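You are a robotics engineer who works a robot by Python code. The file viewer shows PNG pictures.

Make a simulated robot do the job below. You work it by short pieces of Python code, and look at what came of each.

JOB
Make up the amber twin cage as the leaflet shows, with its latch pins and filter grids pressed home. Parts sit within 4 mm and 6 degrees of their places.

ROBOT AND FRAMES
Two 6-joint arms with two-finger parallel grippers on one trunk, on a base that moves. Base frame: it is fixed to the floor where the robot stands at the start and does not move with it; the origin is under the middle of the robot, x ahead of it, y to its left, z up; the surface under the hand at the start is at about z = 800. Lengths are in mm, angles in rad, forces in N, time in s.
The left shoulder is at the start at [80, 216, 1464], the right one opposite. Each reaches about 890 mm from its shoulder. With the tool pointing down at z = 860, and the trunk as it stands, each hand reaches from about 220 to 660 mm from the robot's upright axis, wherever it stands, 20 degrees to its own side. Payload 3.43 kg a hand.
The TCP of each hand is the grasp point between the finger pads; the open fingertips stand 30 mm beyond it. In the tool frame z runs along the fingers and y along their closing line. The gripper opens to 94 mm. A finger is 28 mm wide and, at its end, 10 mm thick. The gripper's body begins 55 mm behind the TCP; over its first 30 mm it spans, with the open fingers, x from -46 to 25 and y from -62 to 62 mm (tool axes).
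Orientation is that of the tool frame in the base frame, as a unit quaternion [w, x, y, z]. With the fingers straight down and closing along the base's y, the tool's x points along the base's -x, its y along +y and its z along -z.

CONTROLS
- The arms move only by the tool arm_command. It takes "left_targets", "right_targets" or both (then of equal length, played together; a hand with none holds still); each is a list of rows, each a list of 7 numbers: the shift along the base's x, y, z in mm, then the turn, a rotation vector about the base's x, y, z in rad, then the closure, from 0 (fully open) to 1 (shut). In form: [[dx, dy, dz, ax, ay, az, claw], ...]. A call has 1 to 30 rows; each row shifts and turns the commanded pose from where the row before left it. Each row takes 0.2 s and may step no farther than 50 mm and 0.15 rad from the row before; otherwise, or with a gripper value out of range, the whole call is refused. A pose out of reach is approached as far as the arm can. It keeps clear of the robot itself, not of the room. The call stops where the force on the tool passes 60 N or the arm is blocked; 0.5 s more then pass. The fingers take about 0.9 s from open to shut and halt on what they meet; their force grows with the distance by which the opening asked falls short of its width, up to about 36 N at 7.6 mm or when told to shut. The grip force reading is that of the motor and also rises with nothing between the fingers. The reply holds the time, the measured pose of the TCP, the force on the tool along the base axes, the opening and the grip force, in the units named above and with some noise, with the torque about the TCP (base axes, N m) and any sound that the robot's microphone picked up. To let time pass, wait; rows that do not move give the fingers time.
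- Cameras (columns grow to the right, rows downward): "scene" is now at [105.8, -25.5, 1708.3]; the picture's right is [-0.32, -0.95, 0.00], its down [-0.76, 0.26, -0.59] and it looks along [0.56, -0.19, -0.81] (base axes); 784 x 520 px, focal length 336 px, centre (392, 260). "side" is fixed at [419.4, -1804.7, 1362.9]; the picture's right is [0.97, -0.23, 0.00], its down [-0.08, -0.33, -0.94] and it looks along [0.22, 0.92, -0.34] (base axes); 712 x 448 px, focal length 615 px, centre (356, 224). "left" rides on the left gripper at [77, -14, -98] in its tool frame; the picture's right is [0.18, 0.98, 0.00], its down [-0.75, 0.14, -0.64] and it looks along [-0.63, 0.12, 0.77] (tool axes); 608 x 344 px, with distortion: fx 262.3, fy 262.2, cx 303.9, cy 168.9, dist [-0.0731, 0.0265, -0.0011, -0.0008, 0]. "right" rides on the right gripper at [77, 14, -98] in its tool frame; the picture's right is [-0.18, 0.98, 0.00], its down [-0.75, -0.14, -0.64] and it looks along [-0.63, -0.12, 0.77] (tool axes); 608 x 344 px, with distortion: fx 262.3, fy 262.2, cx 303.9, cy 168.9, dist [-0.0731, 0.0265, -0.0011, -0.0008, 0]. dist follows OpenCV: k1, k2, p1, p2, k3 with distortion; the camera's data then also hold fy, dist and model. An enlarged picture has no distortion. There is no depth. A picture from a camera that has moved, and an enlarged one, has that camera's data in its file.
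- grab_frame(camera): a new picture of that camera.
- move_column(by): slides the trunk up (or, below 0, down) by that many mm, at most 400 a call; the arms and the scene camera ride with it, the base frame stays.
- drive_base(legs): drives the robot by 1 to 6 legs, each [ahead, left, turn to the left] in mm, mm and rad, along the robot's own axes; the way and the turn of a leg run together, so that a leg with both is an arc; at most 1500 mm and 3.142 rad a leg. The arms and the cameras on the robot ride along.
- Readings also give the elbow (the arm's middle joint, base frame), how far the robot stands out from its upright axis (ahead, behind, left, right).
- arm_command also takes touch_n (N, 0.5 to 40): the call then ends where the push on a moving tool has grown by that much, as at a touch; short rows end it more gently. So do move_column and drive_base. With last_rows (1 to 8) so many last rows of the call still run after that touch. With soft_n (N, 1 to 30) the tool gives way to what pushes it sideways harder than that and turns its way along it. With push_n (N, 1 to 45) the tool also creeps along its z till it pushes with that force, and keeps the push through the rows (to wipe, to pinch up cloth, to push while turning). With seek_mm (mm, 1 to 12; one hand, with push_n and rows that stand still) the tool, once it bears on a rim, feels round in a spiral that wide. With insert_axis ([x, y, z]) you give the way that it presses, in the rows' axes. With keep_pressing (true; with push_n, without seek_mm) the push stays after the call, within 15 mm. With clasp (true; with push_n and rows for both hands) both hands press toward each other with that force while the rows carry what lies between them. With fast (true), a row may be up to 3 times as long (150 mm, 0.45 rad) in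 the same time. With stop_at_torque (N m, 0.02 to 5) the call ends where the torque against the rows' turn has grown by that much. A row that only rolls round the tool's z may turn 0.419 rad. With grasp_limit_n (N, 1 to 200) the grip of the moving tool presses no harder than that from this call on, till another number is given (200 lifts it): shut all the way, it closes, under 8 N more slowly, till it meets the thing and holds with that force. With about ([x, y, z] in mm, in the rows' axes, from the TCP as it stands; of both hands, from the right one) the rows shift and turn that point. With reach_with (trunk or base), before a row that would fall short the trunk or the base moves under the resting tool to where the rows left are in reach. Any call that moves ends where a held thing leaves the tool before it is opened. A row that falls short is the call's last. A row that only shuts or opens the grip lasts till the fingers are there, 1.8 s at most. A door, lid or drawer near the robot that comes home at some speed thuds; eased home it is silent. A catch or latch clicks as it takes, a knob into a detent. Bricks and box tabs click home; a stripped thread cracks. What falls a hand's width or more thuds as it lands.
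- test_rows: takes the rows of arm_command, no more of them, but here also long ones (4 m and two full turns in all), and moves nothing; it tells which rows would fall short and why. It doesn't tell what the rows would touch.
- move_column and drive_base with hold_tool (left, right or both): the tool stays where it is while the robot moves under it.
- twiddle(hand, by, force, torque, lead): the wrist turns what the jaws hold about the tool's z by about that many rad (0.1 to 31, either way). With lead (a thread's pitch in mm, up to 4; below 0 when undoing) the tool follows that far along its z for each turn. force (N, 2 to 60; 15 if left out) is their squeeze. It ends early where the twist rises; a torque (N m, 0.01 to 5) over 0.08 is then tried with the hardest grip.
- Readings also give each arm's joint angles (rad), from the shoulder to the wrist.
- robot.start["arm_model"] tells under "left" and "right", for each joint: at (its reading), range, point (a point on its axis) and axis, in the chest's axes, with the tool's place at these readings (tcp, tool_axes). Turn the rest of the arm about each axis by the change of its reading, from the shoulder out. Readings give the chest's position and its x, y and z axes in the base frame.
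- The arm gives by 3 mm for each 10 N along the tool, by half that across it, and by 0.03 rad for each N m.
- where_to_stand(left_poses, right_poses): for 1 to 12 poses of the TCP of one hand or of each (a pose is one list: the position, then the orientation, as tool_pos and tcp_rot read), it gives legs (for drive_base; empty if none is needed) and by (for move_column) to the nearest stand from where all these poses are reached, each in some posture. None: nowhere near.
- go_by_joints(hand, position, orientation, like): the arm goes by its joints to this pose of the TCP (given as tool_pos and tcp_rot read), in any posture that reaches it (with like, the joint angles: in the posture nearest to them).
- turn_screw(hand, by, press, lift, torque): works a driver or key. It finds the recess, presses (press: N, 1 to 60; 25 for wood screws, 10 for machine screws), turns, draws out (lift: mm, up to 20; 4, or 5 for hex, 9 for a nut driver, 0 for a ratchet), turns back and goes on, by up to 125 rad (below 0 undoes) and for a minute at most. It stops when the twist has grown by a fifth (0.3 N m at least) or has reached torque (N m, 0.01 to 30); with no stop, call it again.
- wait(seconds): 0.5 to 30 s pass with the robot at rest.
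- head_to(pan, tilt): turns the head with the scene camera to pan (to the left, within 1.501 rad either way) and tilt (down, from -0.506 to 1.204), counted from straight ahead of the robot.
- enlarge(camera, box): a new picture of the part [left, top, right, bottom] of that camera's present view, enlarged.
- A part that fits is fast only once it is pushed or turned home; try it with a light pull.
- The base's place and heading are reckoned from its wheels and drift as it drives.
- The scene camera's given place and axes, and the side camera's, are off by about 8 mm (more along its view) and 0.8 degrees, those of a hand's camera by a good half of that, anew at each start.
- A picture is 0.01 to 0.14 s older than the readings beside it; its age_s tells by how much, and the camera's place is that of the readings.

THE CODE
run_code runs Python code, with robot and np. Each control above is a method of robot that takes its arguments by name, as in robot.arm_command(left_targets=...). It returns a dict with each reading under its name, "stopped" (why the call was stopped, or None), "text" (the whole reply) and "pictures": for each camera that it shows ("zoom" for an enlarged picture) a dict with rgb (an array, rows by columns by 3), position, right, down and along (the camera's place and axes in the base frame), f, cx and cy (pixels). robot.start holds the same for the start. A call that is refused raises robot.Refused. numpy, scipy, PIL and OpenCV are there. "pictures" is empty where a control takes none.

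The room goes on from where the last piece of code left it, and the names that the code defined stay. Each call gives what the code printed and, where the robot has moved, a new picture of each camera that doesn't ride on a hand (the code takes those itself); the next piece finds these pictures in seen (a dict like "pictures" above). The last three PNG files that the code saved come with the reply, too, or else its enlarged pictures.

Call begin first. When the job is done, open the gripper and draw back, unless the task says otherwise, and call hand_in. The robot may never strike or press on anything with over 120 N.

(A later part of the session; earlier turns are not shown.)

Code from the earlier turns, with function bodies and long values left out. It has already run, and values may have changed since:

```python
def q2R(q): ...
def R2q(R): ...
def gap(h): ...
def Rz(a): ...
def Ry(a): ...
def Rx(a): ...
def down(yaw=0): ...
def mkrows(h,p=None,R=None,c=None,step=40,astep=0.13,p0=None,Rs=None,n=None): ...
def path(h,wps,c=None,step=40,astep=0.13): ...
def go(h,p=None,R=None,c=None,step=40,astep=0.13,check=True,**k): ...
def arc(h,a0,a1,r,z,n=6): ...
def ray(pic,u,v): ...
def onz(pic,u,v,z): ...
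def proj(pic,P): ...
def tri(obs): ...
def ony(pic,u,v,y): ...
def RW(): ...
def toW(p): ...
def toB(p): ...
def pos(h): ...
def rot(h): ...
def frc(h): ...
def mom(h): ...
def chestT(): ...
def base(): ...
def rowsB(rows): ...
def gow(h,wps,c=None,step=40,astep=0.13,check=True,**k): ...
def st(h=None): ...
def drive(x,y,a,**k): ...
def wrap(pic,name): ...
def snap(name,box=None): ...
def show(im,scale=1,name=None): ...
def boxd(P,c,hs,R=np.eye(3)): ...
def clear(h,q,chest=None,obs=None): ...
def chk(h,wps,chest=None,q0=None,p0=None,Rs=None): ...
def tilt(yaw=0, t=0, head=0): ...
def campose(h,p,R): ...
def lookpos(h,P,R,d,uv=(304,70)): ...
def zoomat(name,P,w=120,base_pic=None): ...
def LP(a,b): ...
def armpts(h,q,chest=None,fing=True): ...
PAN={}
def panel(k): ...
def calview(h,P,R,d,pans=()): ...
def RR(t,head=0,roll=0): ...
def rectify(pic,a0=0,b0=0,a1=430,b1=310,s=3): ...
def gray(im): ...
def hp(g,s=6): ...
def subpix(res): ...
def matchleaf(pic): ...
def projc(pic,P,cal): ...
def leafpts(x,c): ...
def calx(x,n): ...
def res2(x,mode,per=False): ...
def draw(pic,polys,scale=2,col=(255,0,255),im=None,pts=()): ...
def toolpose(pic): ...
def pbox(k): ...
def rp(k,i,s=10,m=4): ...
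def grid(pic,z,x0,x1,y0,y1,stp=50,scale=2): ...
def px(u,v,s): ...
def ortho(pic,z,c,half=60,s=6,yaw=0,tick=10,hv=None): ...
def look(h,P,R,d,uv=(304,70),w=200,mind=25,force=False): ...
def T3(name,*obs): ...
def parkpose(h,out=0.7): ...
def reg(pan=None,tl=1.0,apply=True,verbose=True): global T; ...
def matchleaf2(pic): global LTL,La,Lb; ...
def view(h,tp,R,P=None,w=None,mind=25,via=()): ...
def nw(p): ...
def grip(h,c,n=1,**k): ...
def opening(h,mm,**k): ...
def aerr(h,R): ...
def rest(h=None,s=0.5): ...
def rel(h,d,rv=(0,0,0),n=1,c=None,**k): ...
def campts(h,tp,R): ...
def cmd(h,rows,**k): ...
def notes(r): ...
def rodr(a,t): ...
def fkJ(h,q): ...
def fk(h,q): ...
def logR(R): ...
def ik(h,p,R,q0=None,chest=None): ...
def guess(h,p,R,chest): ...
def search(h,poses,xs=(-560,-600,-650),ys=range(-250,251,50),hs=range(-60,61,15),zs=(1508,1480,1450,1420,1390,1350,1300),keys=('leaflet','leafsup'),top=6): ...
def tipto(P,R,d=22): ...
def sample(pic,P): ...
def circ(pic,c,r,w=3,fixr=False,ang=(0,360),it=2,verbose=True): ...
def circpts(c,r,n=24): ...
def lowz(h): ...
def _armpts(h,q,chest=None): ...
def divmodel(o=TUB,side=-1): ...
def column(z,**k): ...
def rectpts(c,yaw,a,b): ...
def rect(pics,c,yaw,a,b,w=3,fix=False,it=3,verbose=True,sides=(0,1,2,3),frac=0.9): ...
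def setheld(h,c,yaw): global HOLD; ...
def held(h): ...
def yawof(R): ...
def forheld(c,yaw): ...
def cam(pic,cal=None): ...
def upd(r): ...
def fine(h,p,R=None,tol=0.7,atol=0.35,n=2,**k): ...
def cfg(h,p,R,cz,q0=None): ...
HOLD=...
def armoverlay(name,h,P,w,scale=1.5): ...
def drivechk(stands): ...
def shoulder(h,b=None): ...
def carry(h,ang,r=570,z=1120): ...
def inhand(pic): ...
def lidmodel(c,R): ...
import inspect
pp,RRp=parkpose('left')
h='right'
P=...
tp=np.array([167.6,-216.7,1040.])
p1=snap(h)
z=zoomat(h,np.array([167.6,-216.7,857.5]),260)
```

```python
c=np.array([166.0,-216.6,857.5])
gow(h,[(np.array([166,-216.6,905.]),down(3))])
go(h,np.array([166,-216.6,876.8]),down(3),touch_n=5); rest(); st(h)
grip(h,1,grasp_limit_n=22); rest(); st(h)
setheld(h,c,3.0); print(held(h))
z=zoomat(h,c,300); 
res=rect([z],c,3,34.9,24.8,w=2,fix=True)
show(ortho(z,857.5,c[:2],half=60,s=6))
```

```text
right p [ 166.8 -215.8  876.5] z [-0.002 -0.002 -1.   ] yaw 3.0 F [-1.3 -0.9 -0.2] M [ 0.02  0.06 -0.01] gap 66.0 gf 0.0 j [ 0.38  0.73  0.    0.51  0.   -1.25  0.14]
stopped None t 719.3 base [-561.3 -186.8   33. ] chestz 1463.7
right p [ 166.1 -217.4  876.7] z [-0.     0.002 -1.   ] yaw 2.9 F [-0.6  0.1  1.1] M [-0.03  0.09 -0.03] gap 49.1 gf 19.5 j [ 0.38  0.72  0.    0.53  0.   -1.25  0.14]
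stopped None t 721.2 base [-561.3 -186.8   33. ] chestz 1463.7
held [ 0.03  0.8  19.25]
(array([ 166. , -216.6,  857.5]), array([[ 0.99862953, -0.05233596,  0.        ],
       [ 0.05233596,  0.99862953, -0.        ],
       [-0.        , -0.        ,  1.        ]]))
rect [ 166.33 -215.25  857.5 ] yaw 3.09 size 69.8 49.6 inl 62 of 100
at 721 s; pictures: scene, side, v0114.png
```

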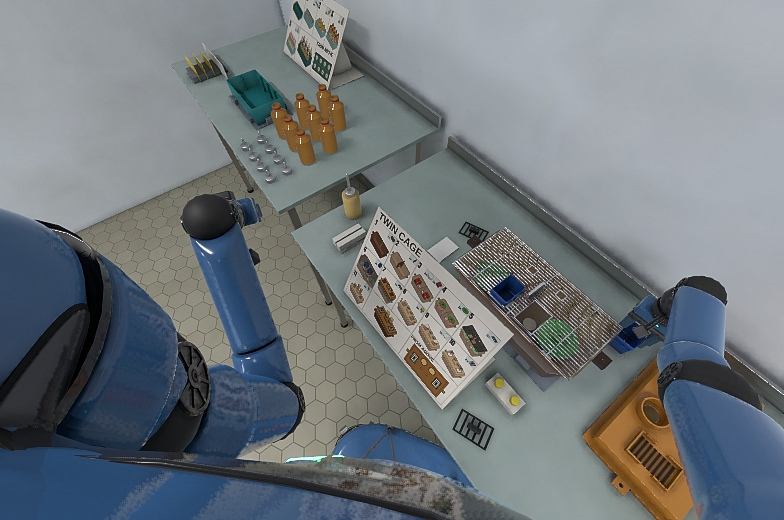

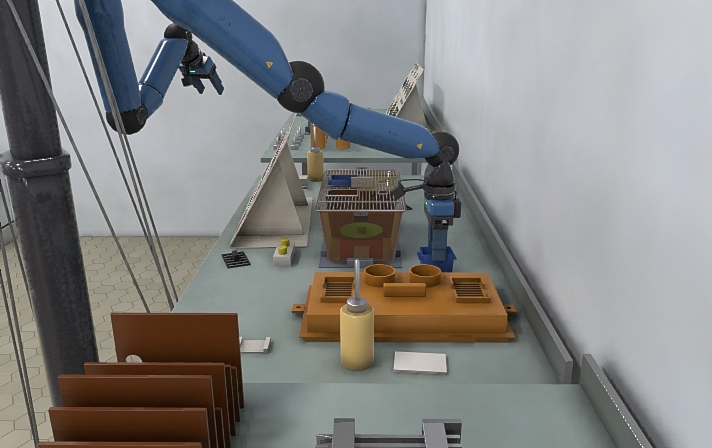

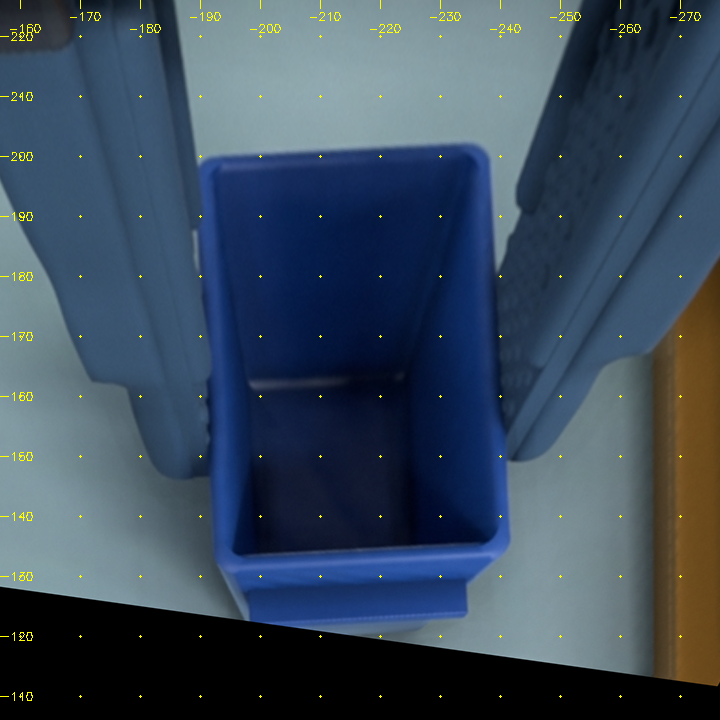

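```python
HOLD['t']=np.array([-0.5,0.4,19.3])
rel(h,[0,0,25],touch_n=6); st(h)
gow(h,[(np.array([166,-216.6,1005.]),down(3))]); column(1505); st(h)
tp=np.array([-44.3,-41.8,1045.])
print(chk(h,[(tp,down(0))]))
gow(h,[(np.array([150,-205,1047.]),down(2)),(tp,down(0))]); rest(); st(h)
p1=snap(h); show(p1['rgb'],2)
z=zoomat(h,np.array([-44,-41.5,941]),300)
show(ortho(z,941,[-44,-41.5],half=70,s=5))
print(held(h))
```

```text
right p [ 165.3 -216.8  902.9] z [ 0.001  0.004 -1.   ] yaw 2.9 F [ 0.2 -0.1 -0.8] M [ 0.01 -0.01 -0.01] gap 49.1 gf 19.0 j [ 0.38  0.65  0.    0.74  0.   -1.4   0.14]
stopped None t 722.8 base [-561.3 -186.8   33. ] chestz 1463.7
right p [ 167.9 -215.8 1045.6] z [-0.002 -0.002 -1.   ] yaw 2.9 F [-0.2 -0.1 -0.8] M [ 0.05 -0.02 -0.03] gap 49.1 gf 19.2 j [ 0.38  0.62  0.    1.13 -0.   -1.75  0.14]
stopped None t 724.9 base [-561.3 -186.8   33. ] chestz 1505.9
(0.0, {}, array([-0.12,  0.26,  0.  ,  1.69, -0.  , -1.95,  0.7 ]))
right p [ -45.3  -42.9 1045. ] z [-0.004  0.002 -1.   ] yaw -0.3 F [-1.1  0.3 -0.6] M [-0.01 -0.01  0.02] gap 49.1 gf 19.7 j [-0.12  0.26  0.    1.7   0.   -1.96  0.7 ]
stopped None t 727.6 base [-561.3 -186.8   33. ] chestz 1505.5
(array([ -44.85698884,  -42.50986154, 1025.66236583]), array([[ 0.99998405,  0.00395604,  0.00403063],
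       [-0.00395791,  0.99999206,  0.00045603],
       [-0.00402879, -0.00047197,  0.99999177]]))
at 728 s; pictures: scene, side, v0115.png, v0116.png
```

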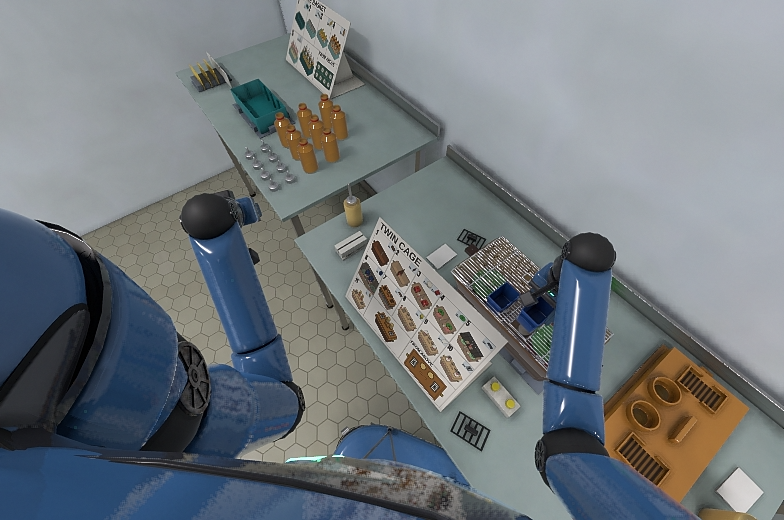

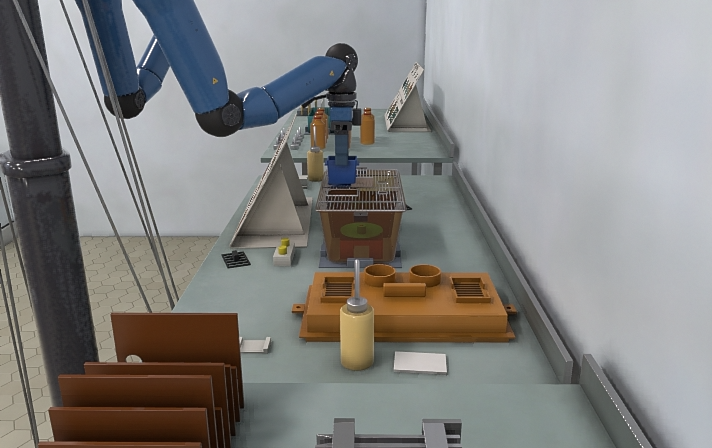

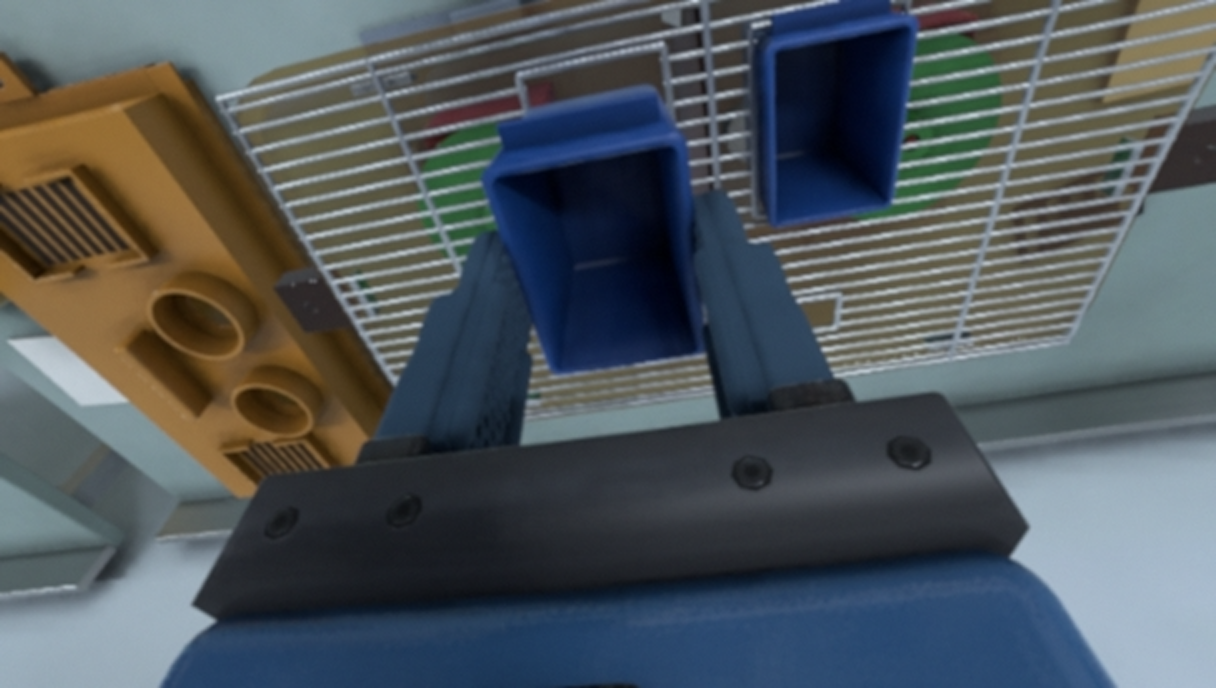

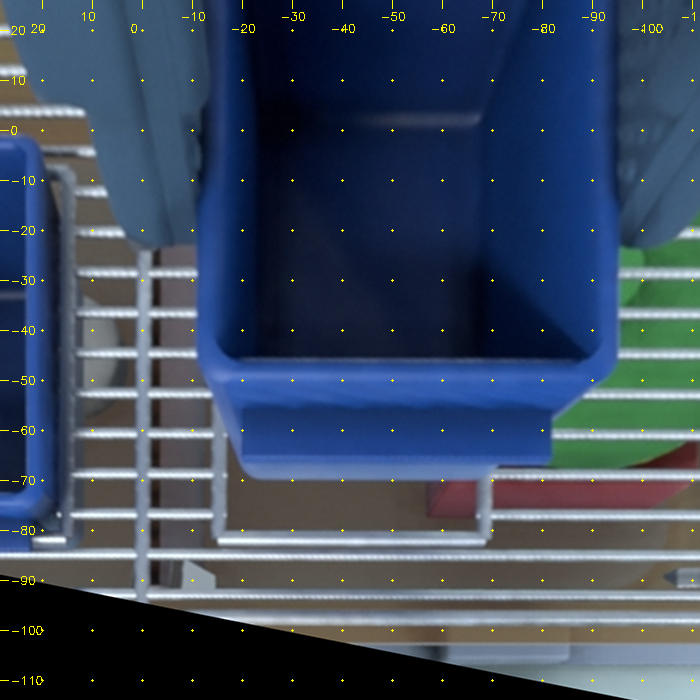

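```python
rel(h,[0.3,0.4,-20],rv=(0,0,0.2)); 
r=rel(h,[0,0,-35],n=2,touch_n=3); rest(); st(h); print(held(h)[0])
r=rel(h,[0,0,-19],n=6,touch_n=2.5); rest(); st(h); print(held(h)[0], r['stopped'])
p1=snap(h); show(p1['rgb'],2)
```

```text
right p [-43.4 -41.  989.6] z [-0.004 -0.    -1.   ] yaw 0.3 F [ 0.7 -0.8  0.8] M [-0.01  0.01  0.03] gap 49.1 gf 19.7 j [-0.12  0.24  0.    1.55  0.   -1.79  0.7 ]
stopped None t 730.7 base [-561.3 -186.8   33. ] chestz 1505.5
[-42.96205017 -40.6461832  970.28593299]
  >> stopped in row 6 (right hand): the force on the tool changed by as much as was asked; 
right p [-44.  -41.2 975.2] z [-0.004 -0.    -1.   ] yaw 0.1 F [-0.4  0.3  0.9] M [-0.03  0.01  0.02] gap 49.1 gf 18.7 j [-0.12  0.24  0.    1.51  0.   -1.75  0.7 ]
stopped None t 733.0 base [-561.3 -186.8   33. ] chestz 1505.5
[-43.56997738 -40.8047233  955.9108936 ] stopped in row 6 (right hand): the force on the tool changed by as much as was asked; the commanded pose now lies on the row's line, as far along as the tool got
at 733 s; pictures: scene, side, v0117.png
```

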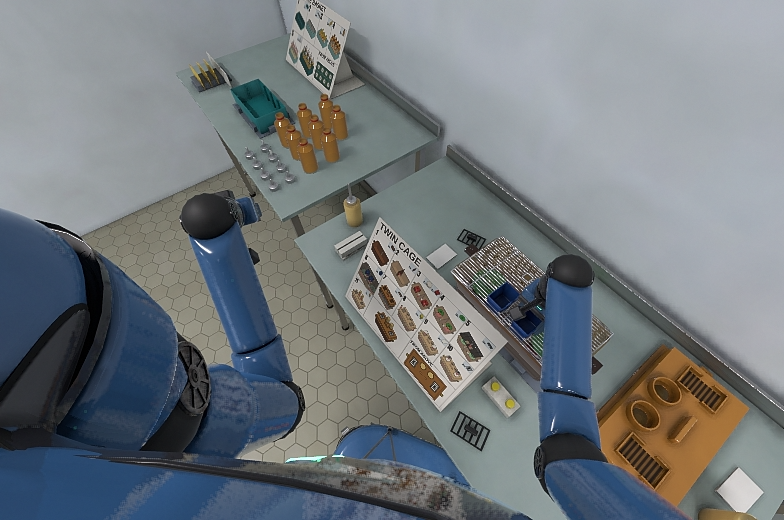

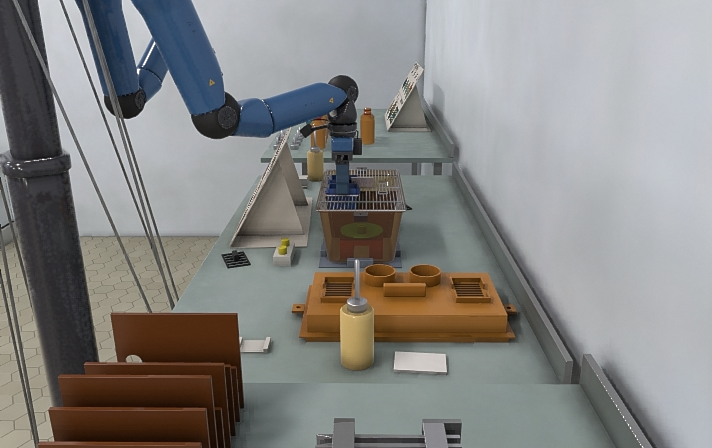

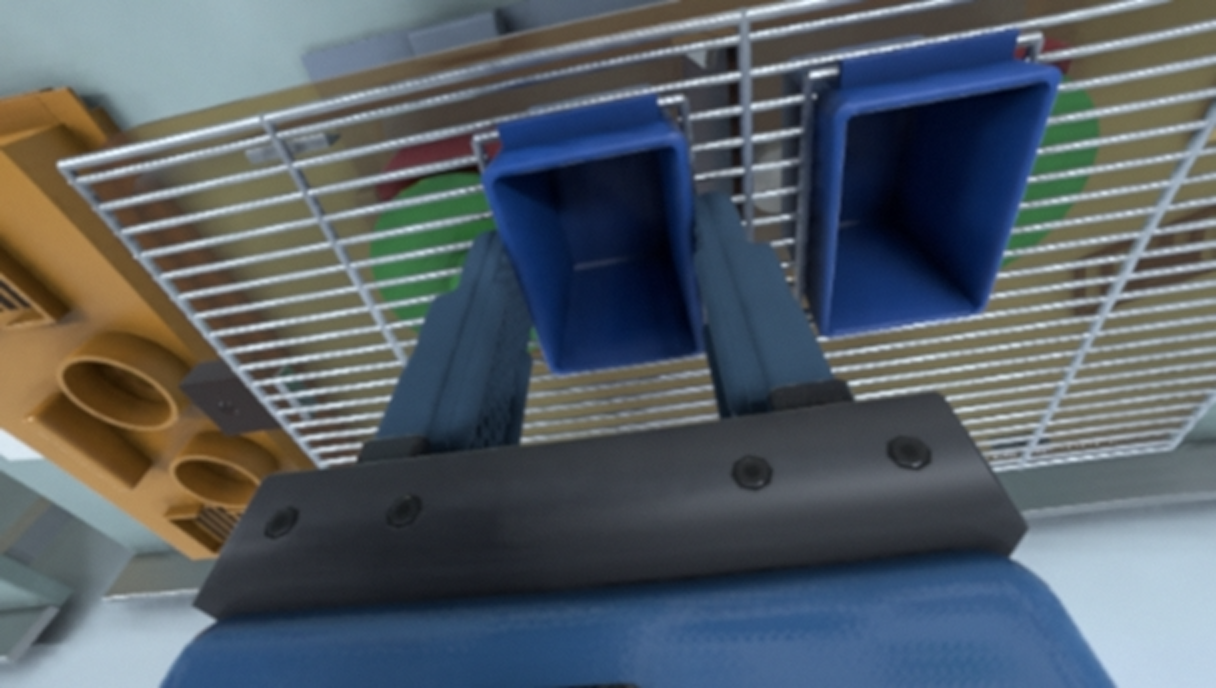

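```python
r=rel(h,[0,0,-1.2]); rest(); st(h)
opening(h,58); st(h)
r=rel(h,[0,0,30],touch_n=4); r=rel(h,[0,0,40],n=1); rest(); st(h)
z=zoomat(h,np.array([-44,0,953.5]),330)
rect([z],np.array([-44,-41.5,953.5]),0,34.9,24.8,w=2,fix=True)
rect([z],np.array([-44,41.5,953.5]),0,34.9,24.8,w=2,fix=True)
show(ortho(z,953.5,[-44,0],half=90,s=5))
```

```text
right p [-43.9 -41.  975.2] z [-0.004 -0.    -1.   ] yaw 0.1 F [0.2 0.1 3.1] M [-0.03  0.02 -0.01] gap 49.1 gf 20.0 j [-0.12  0.24  0.    1.51  0.   -1.74  0.7 ]
stopped None t 733.9 base [-561.3 -186.8   33. ] chestz 1505.6
right p [-44.2 -41.  973.6] z [-0.004 -0.    -1.   ] yaw 0.1 F [ 0.1 -0.4  0. ] M [ 0.04 -0.01 -0.01] gap 57.8 gf 0.1 j [-0.12  0.24  0.    1.5   0.   -1.74  0.7 ]
stopped None t 734.8 base [-561.3 -186.8   33. ] chestz 1505.5
right p [ -44.3  -41.7 1043.4] z [-0.004 -0.    -1.   ] yaw 0.1 F [ 0.2 -0.1 -0.4] M [ 0.02  0.03 -0.02] gap 57.8 gf 0.0 j [-0.12  0.26  0.    1.69  0.   -1.96  0.7 ]
stopped None t 737.6 base [-561.3 -186.8   33. ] chestz 1505.5
rect [-42.95 -41.05 953.5 ] yaw 0.24 size 69.8 49.6 inl 75 of 100
rect [-45.29  41.65 953.5 ] yaw 0.34 size 69.8 49.6 inl 50 of 100
at 738 s; pictures: scene, side, v0118.png
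```

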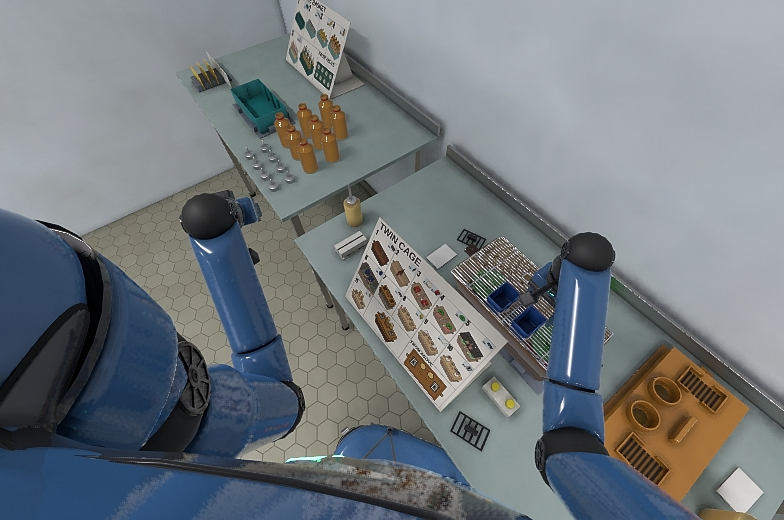

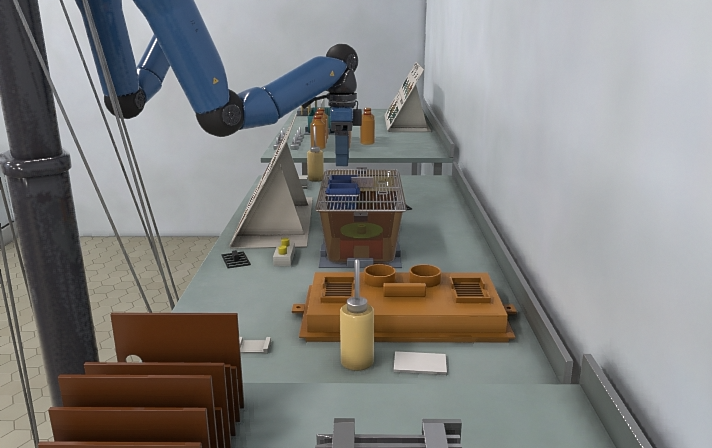

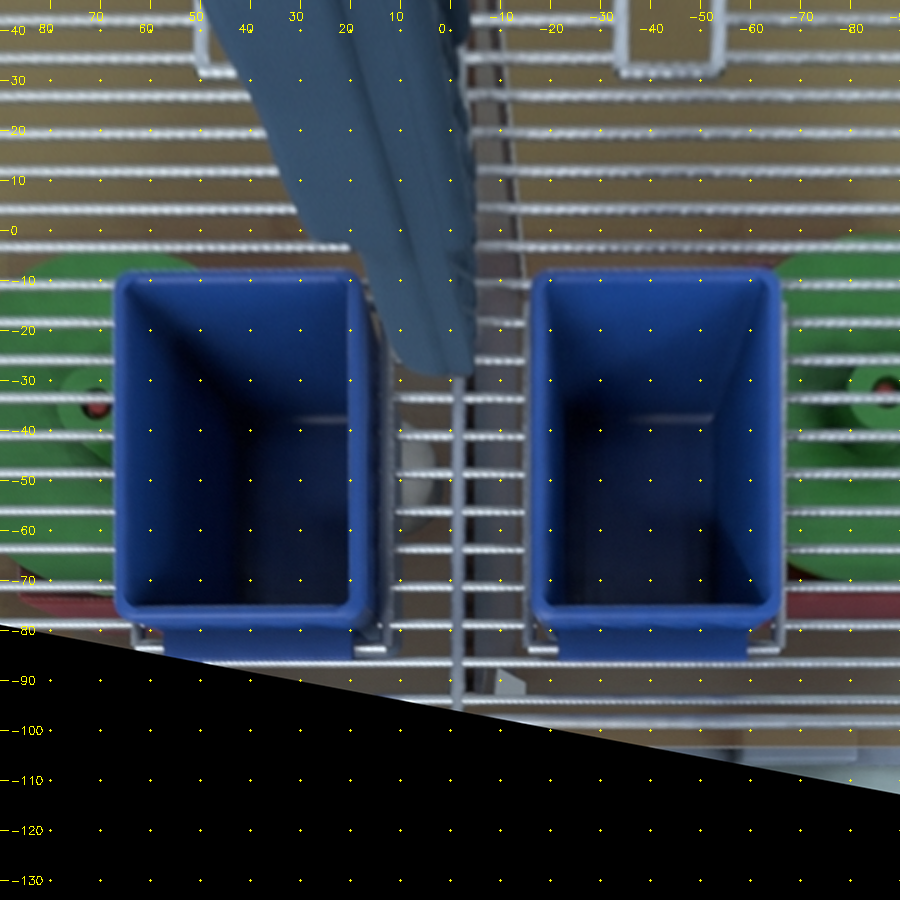

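```python
print(type(PAN), PAN.keys() if isinstance(PAN,dict) else len(PAN))
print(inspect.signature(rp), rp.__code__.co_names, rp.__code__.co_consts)
for k,v in PAN.items():
    print(k, type(v), len(v))
```

```text
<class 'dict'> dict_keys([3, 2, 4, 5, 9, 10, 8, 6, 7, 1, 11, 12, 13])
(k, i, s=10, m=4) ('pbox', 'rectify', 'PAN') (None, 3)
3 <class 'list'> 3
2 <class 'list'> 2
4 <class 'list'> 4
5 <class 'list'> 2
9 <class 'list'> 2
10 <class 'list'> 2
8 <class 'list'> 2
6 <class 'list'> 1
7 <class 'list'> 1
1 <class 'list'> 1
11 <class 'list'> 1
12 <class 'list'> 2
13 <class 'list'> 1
at 738 s; pictures: none, as the robot has not moved
```

```python
def toarr(x):
    return np.array(x) if not isinstance(x,np.ndarray) else x
ims=[toarr(rp(k,0,s=7)) for k in (6,7,8,9,10,11)]
print([i.shape for i in ims])
H=min(i.shape[0] for i in ims); Wd=min(i.shape[1] for i in ims)
ims=[i[:H,:Wd] for i in ims]
show(np.vstack([np.hstack(ims[:3]),np.hstack(ims[3:])]))
show(toarr(rp(12,0,s=7))); show(toarr(rp(13,0,s=7)))
```

```text
[(700, 644, 3), (700, 644, 3), (700, 644, 3), (700, 644, 3), (700, 644, 3), (700, 644, 3)]
at 738 s; pictures: v0119.png, v0120.png, v0121.png
```

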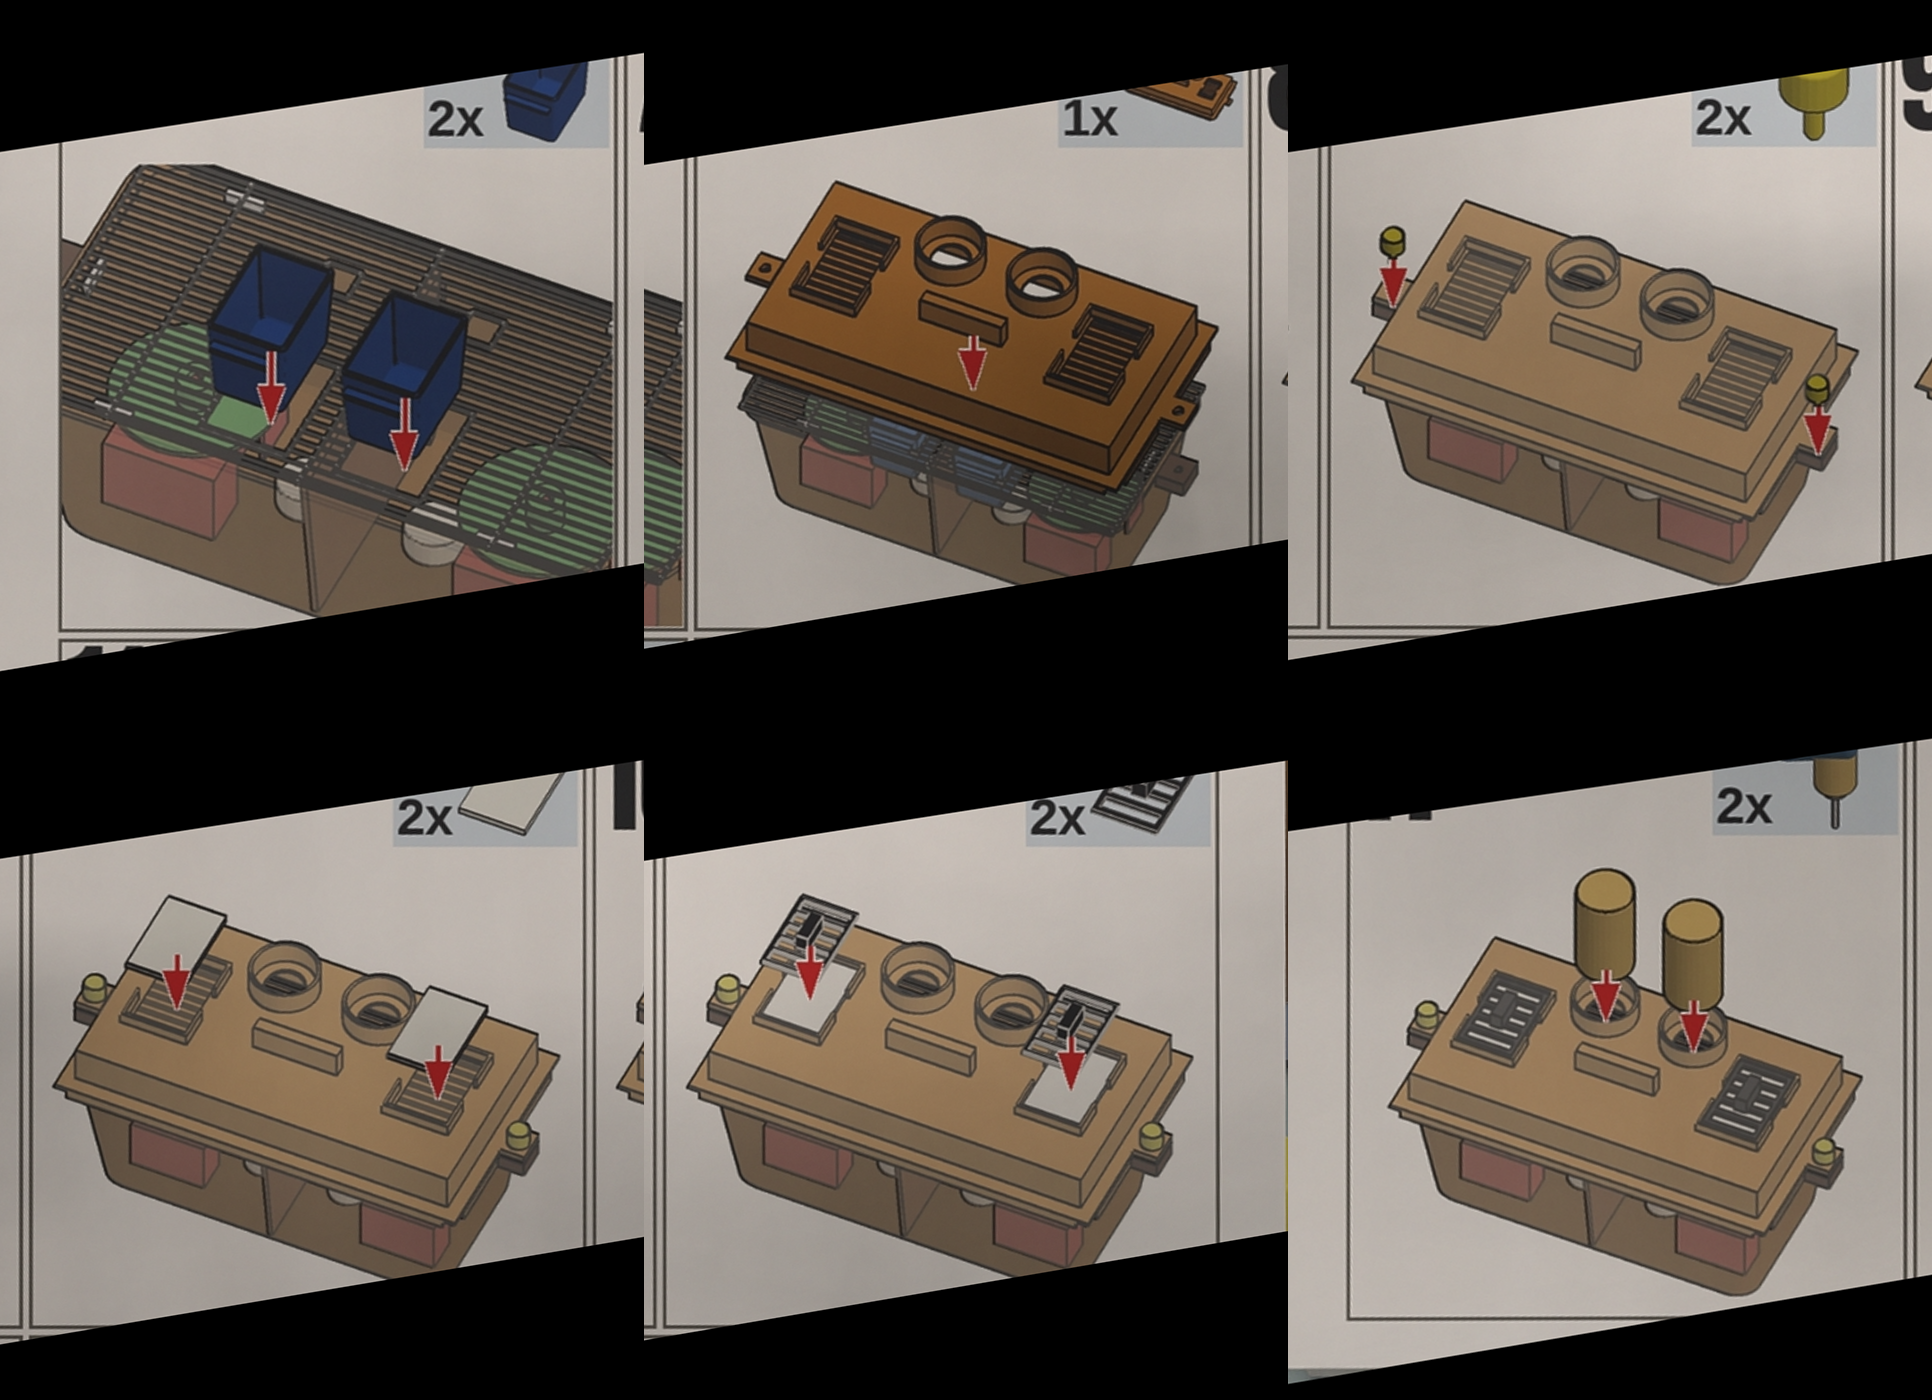

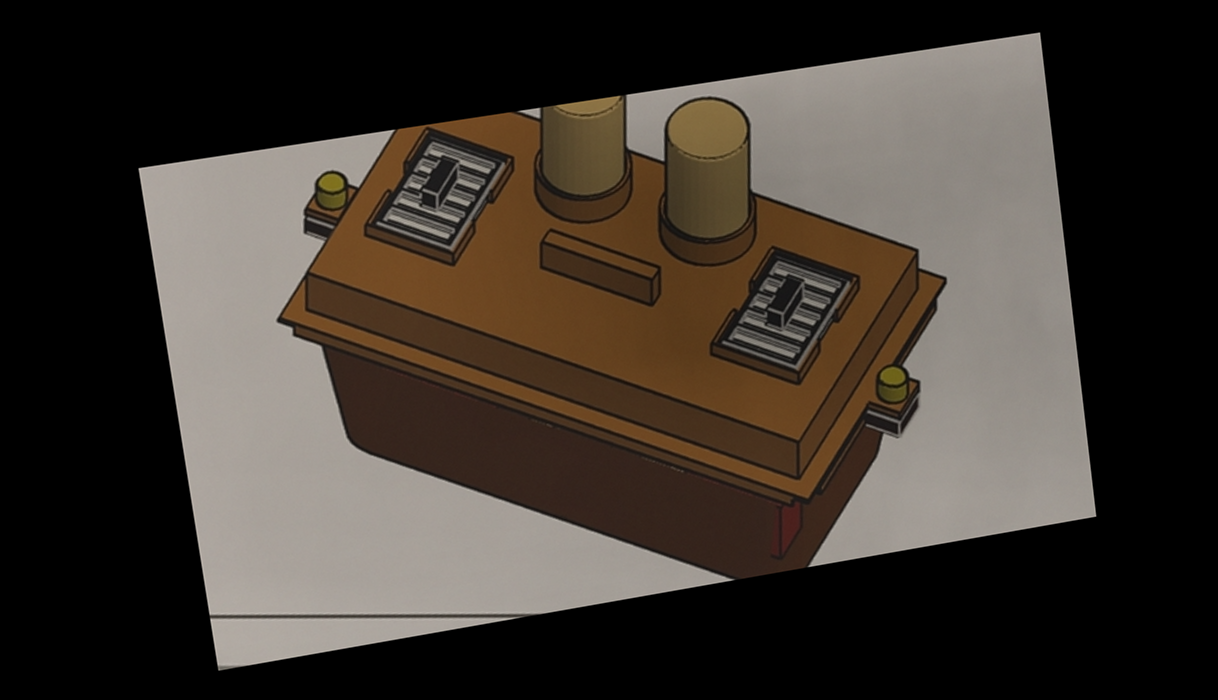

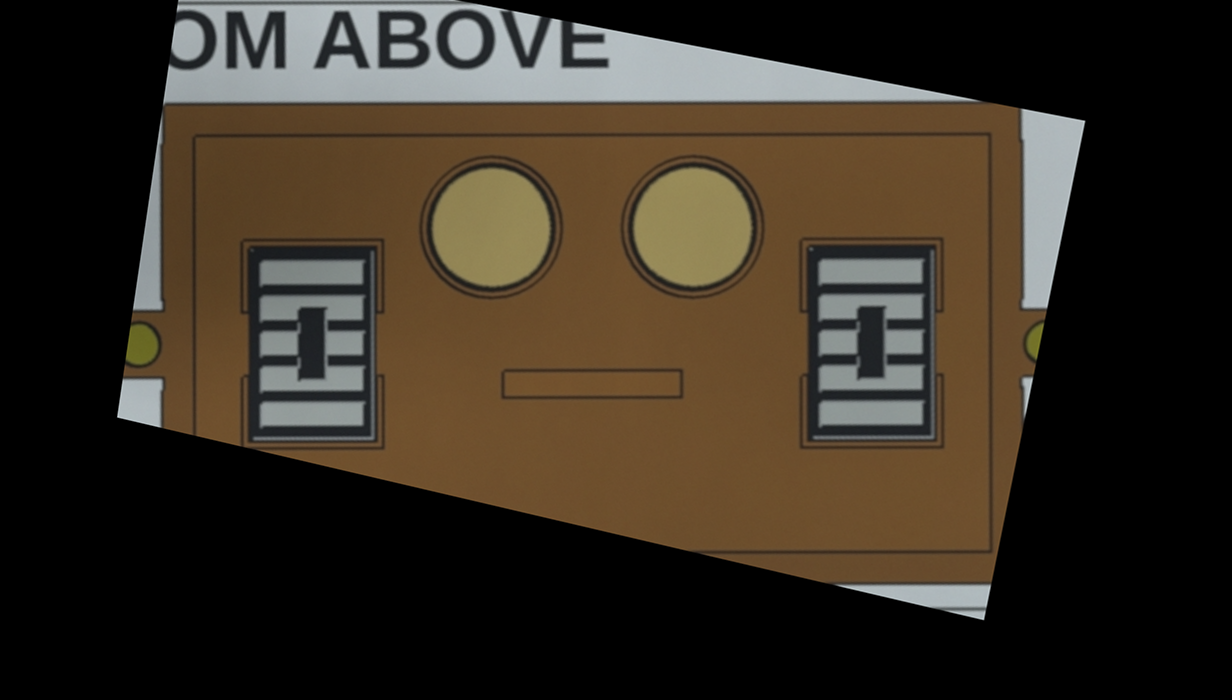

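```python
opening(h,94)
V=[]
for tp,R in [(np.array([120,-420,1060.]),down(0))]:
    print(chk(h,[(np.array([-20,-100,1050.]),down(0)),(tp,R)]))
    gow(h,[(np.array([-20,-100,1050.]),down(0)),(tp,R)]); rest(); st(h)
    p1=snap(h); show(p1['rgb'],2); V.append(p1)
show(ortho(p1,850,[95,-420],half=230,s=2.2,tick=50))
```

```text
(0.0, {}, array([ 0.76,  0.47,  0.  ,  1.43,  0.  , -1.89, -0.19]))
right p [ 120.  -420.3 1059.1] z [ 0.002  0.    -1.   ] yaw -0.3 F [-0.6  0.4  0.6] M [-0.    0.01 -0.01] gap 94.0 gf 0.1 j [ 0.76  0.47  0.    1.43  0.   -1.9  -0.18]
stopped None t 741.8 base [-561.3 -186.8   33. ] chestz 1504.1
at 742 s; pictures: scene, side, v0122.png, v0123.png
```

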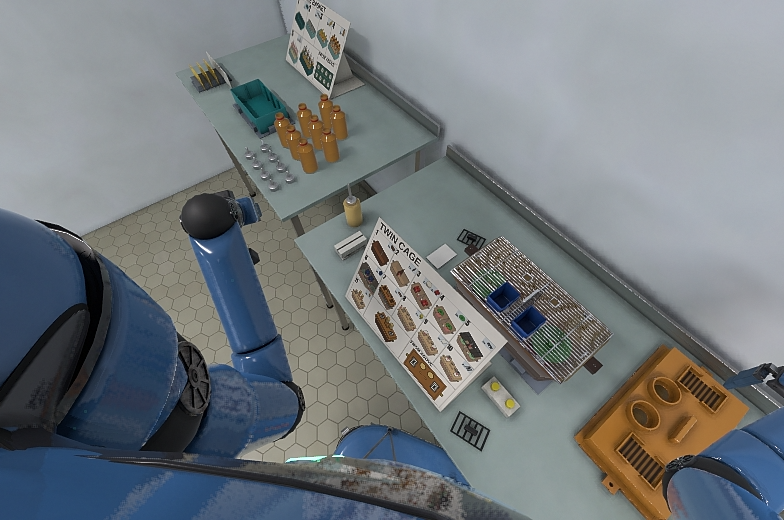

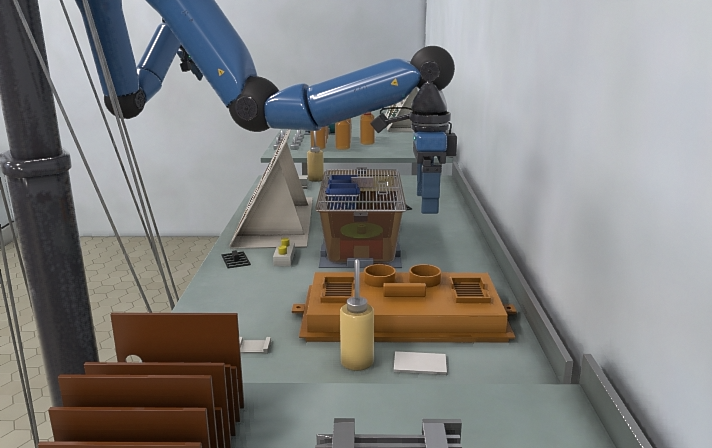

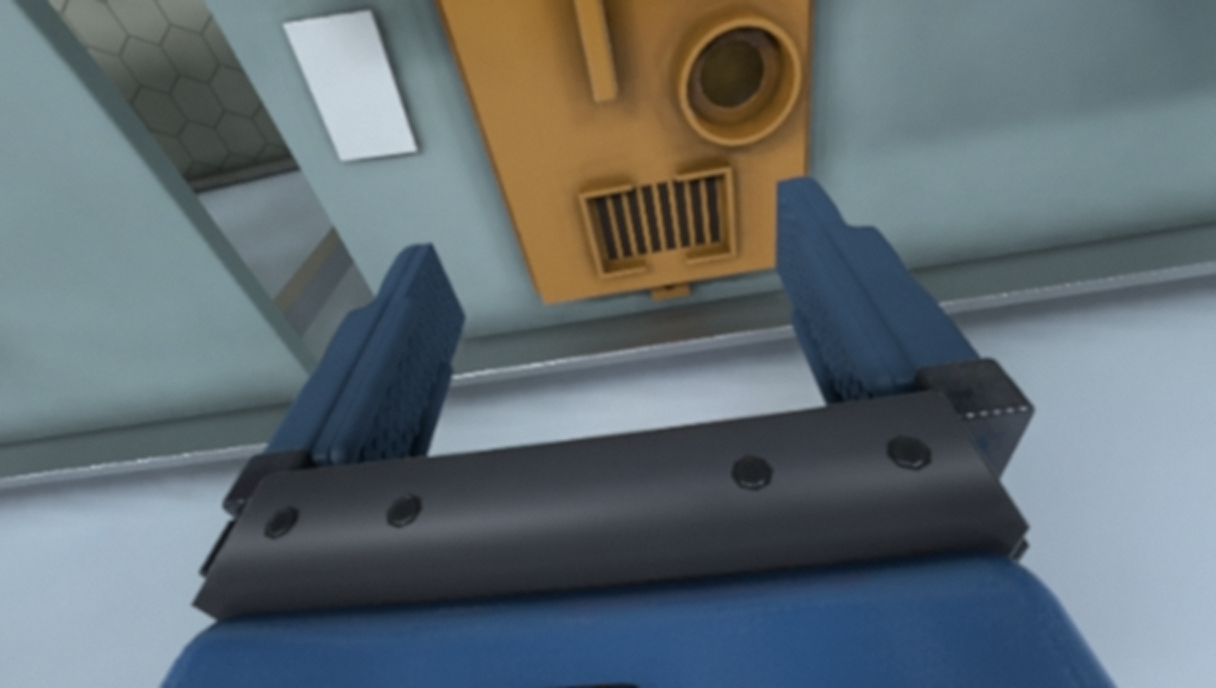

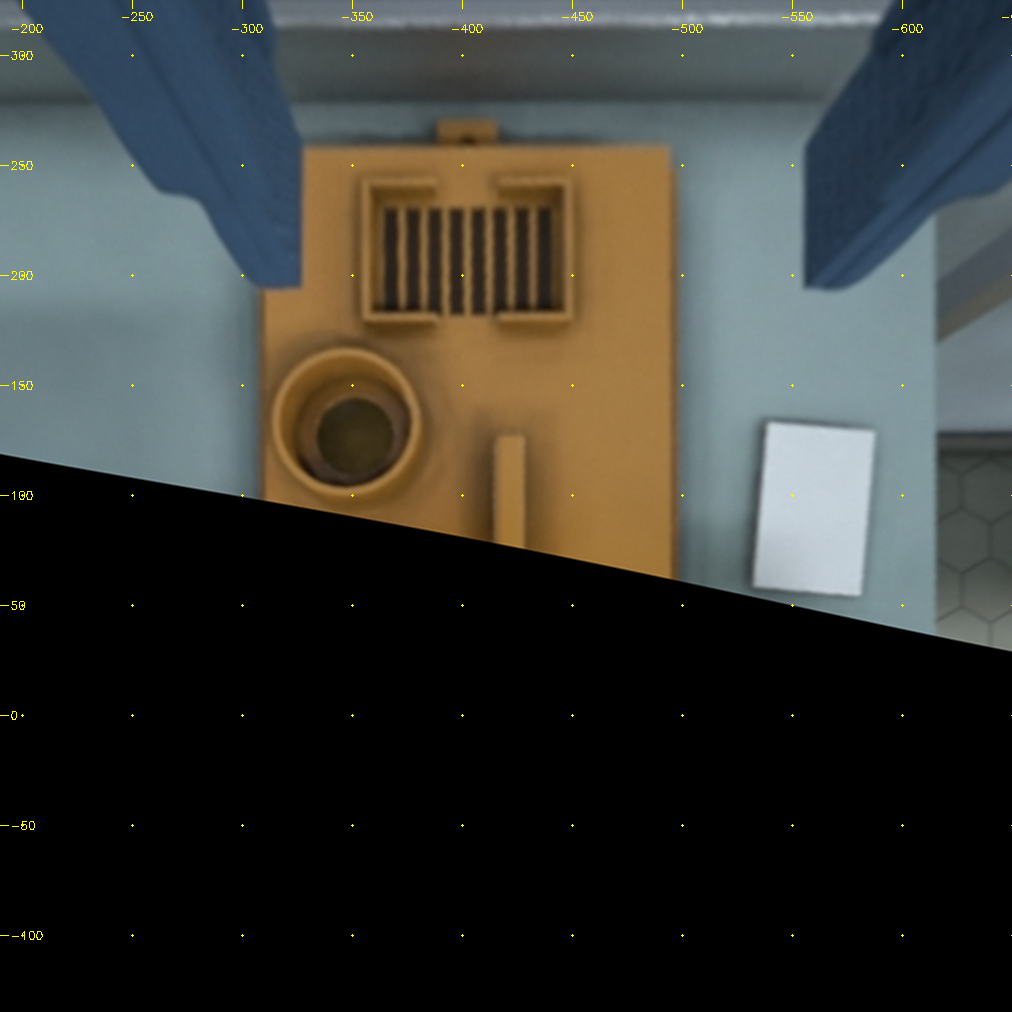

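```python
za=zoomat(h,np.array([170,-400,860]),300)
for tp,R in [(np.array([-40,-400,1020.]),down(0)),(np.array([20,-330,990.]),down(-60))]:
    print(chk(h,[(tp,R)]))
p_=np.array([-60,-400,1030.]); print(chk(h,[(p_,down(0))]))
gow(h,[(p_,down(0))]); rest(); st(h)
p2=snap(h); show(p2['rgb'],2); V.append(p2)
zb=zoomat(h,np.array([10,-400,850]),330)
show(ortho(p2,850,[80,-400],half=230,s=2.2,tick=50))
```

```text
(0.0, {}, array([ 0.79,  0.01,  0.  ,  1.94, -0.  , -1.95, -0.22]))
(0.0, {}, array([ 0.59,  0.13,  0.  ,  1.7 , -0.  , -1.83,  1.03]))
(0.0, {}, array([ 0.81, -0.04,  0.  ,  2.02, -0.  , -1.99, -0.23]))
right p [ -58.6 -400.5 1031.3] z [-0.002  0.004 -1.   ] yaw 0.3 F [0.2 0.  0.4] M [-0.03 -0.03 -0.03] gap 94.0 gf 0.1 j [ 0.81 -0.03  0.    2.02  0.   -1.99 -0.24]
stopped None t 743.9 base [-561.3 -186.8   33. ] chestz 1505.2
at 744 s; pictures: scene, side, v0124.png, v0125.png
```

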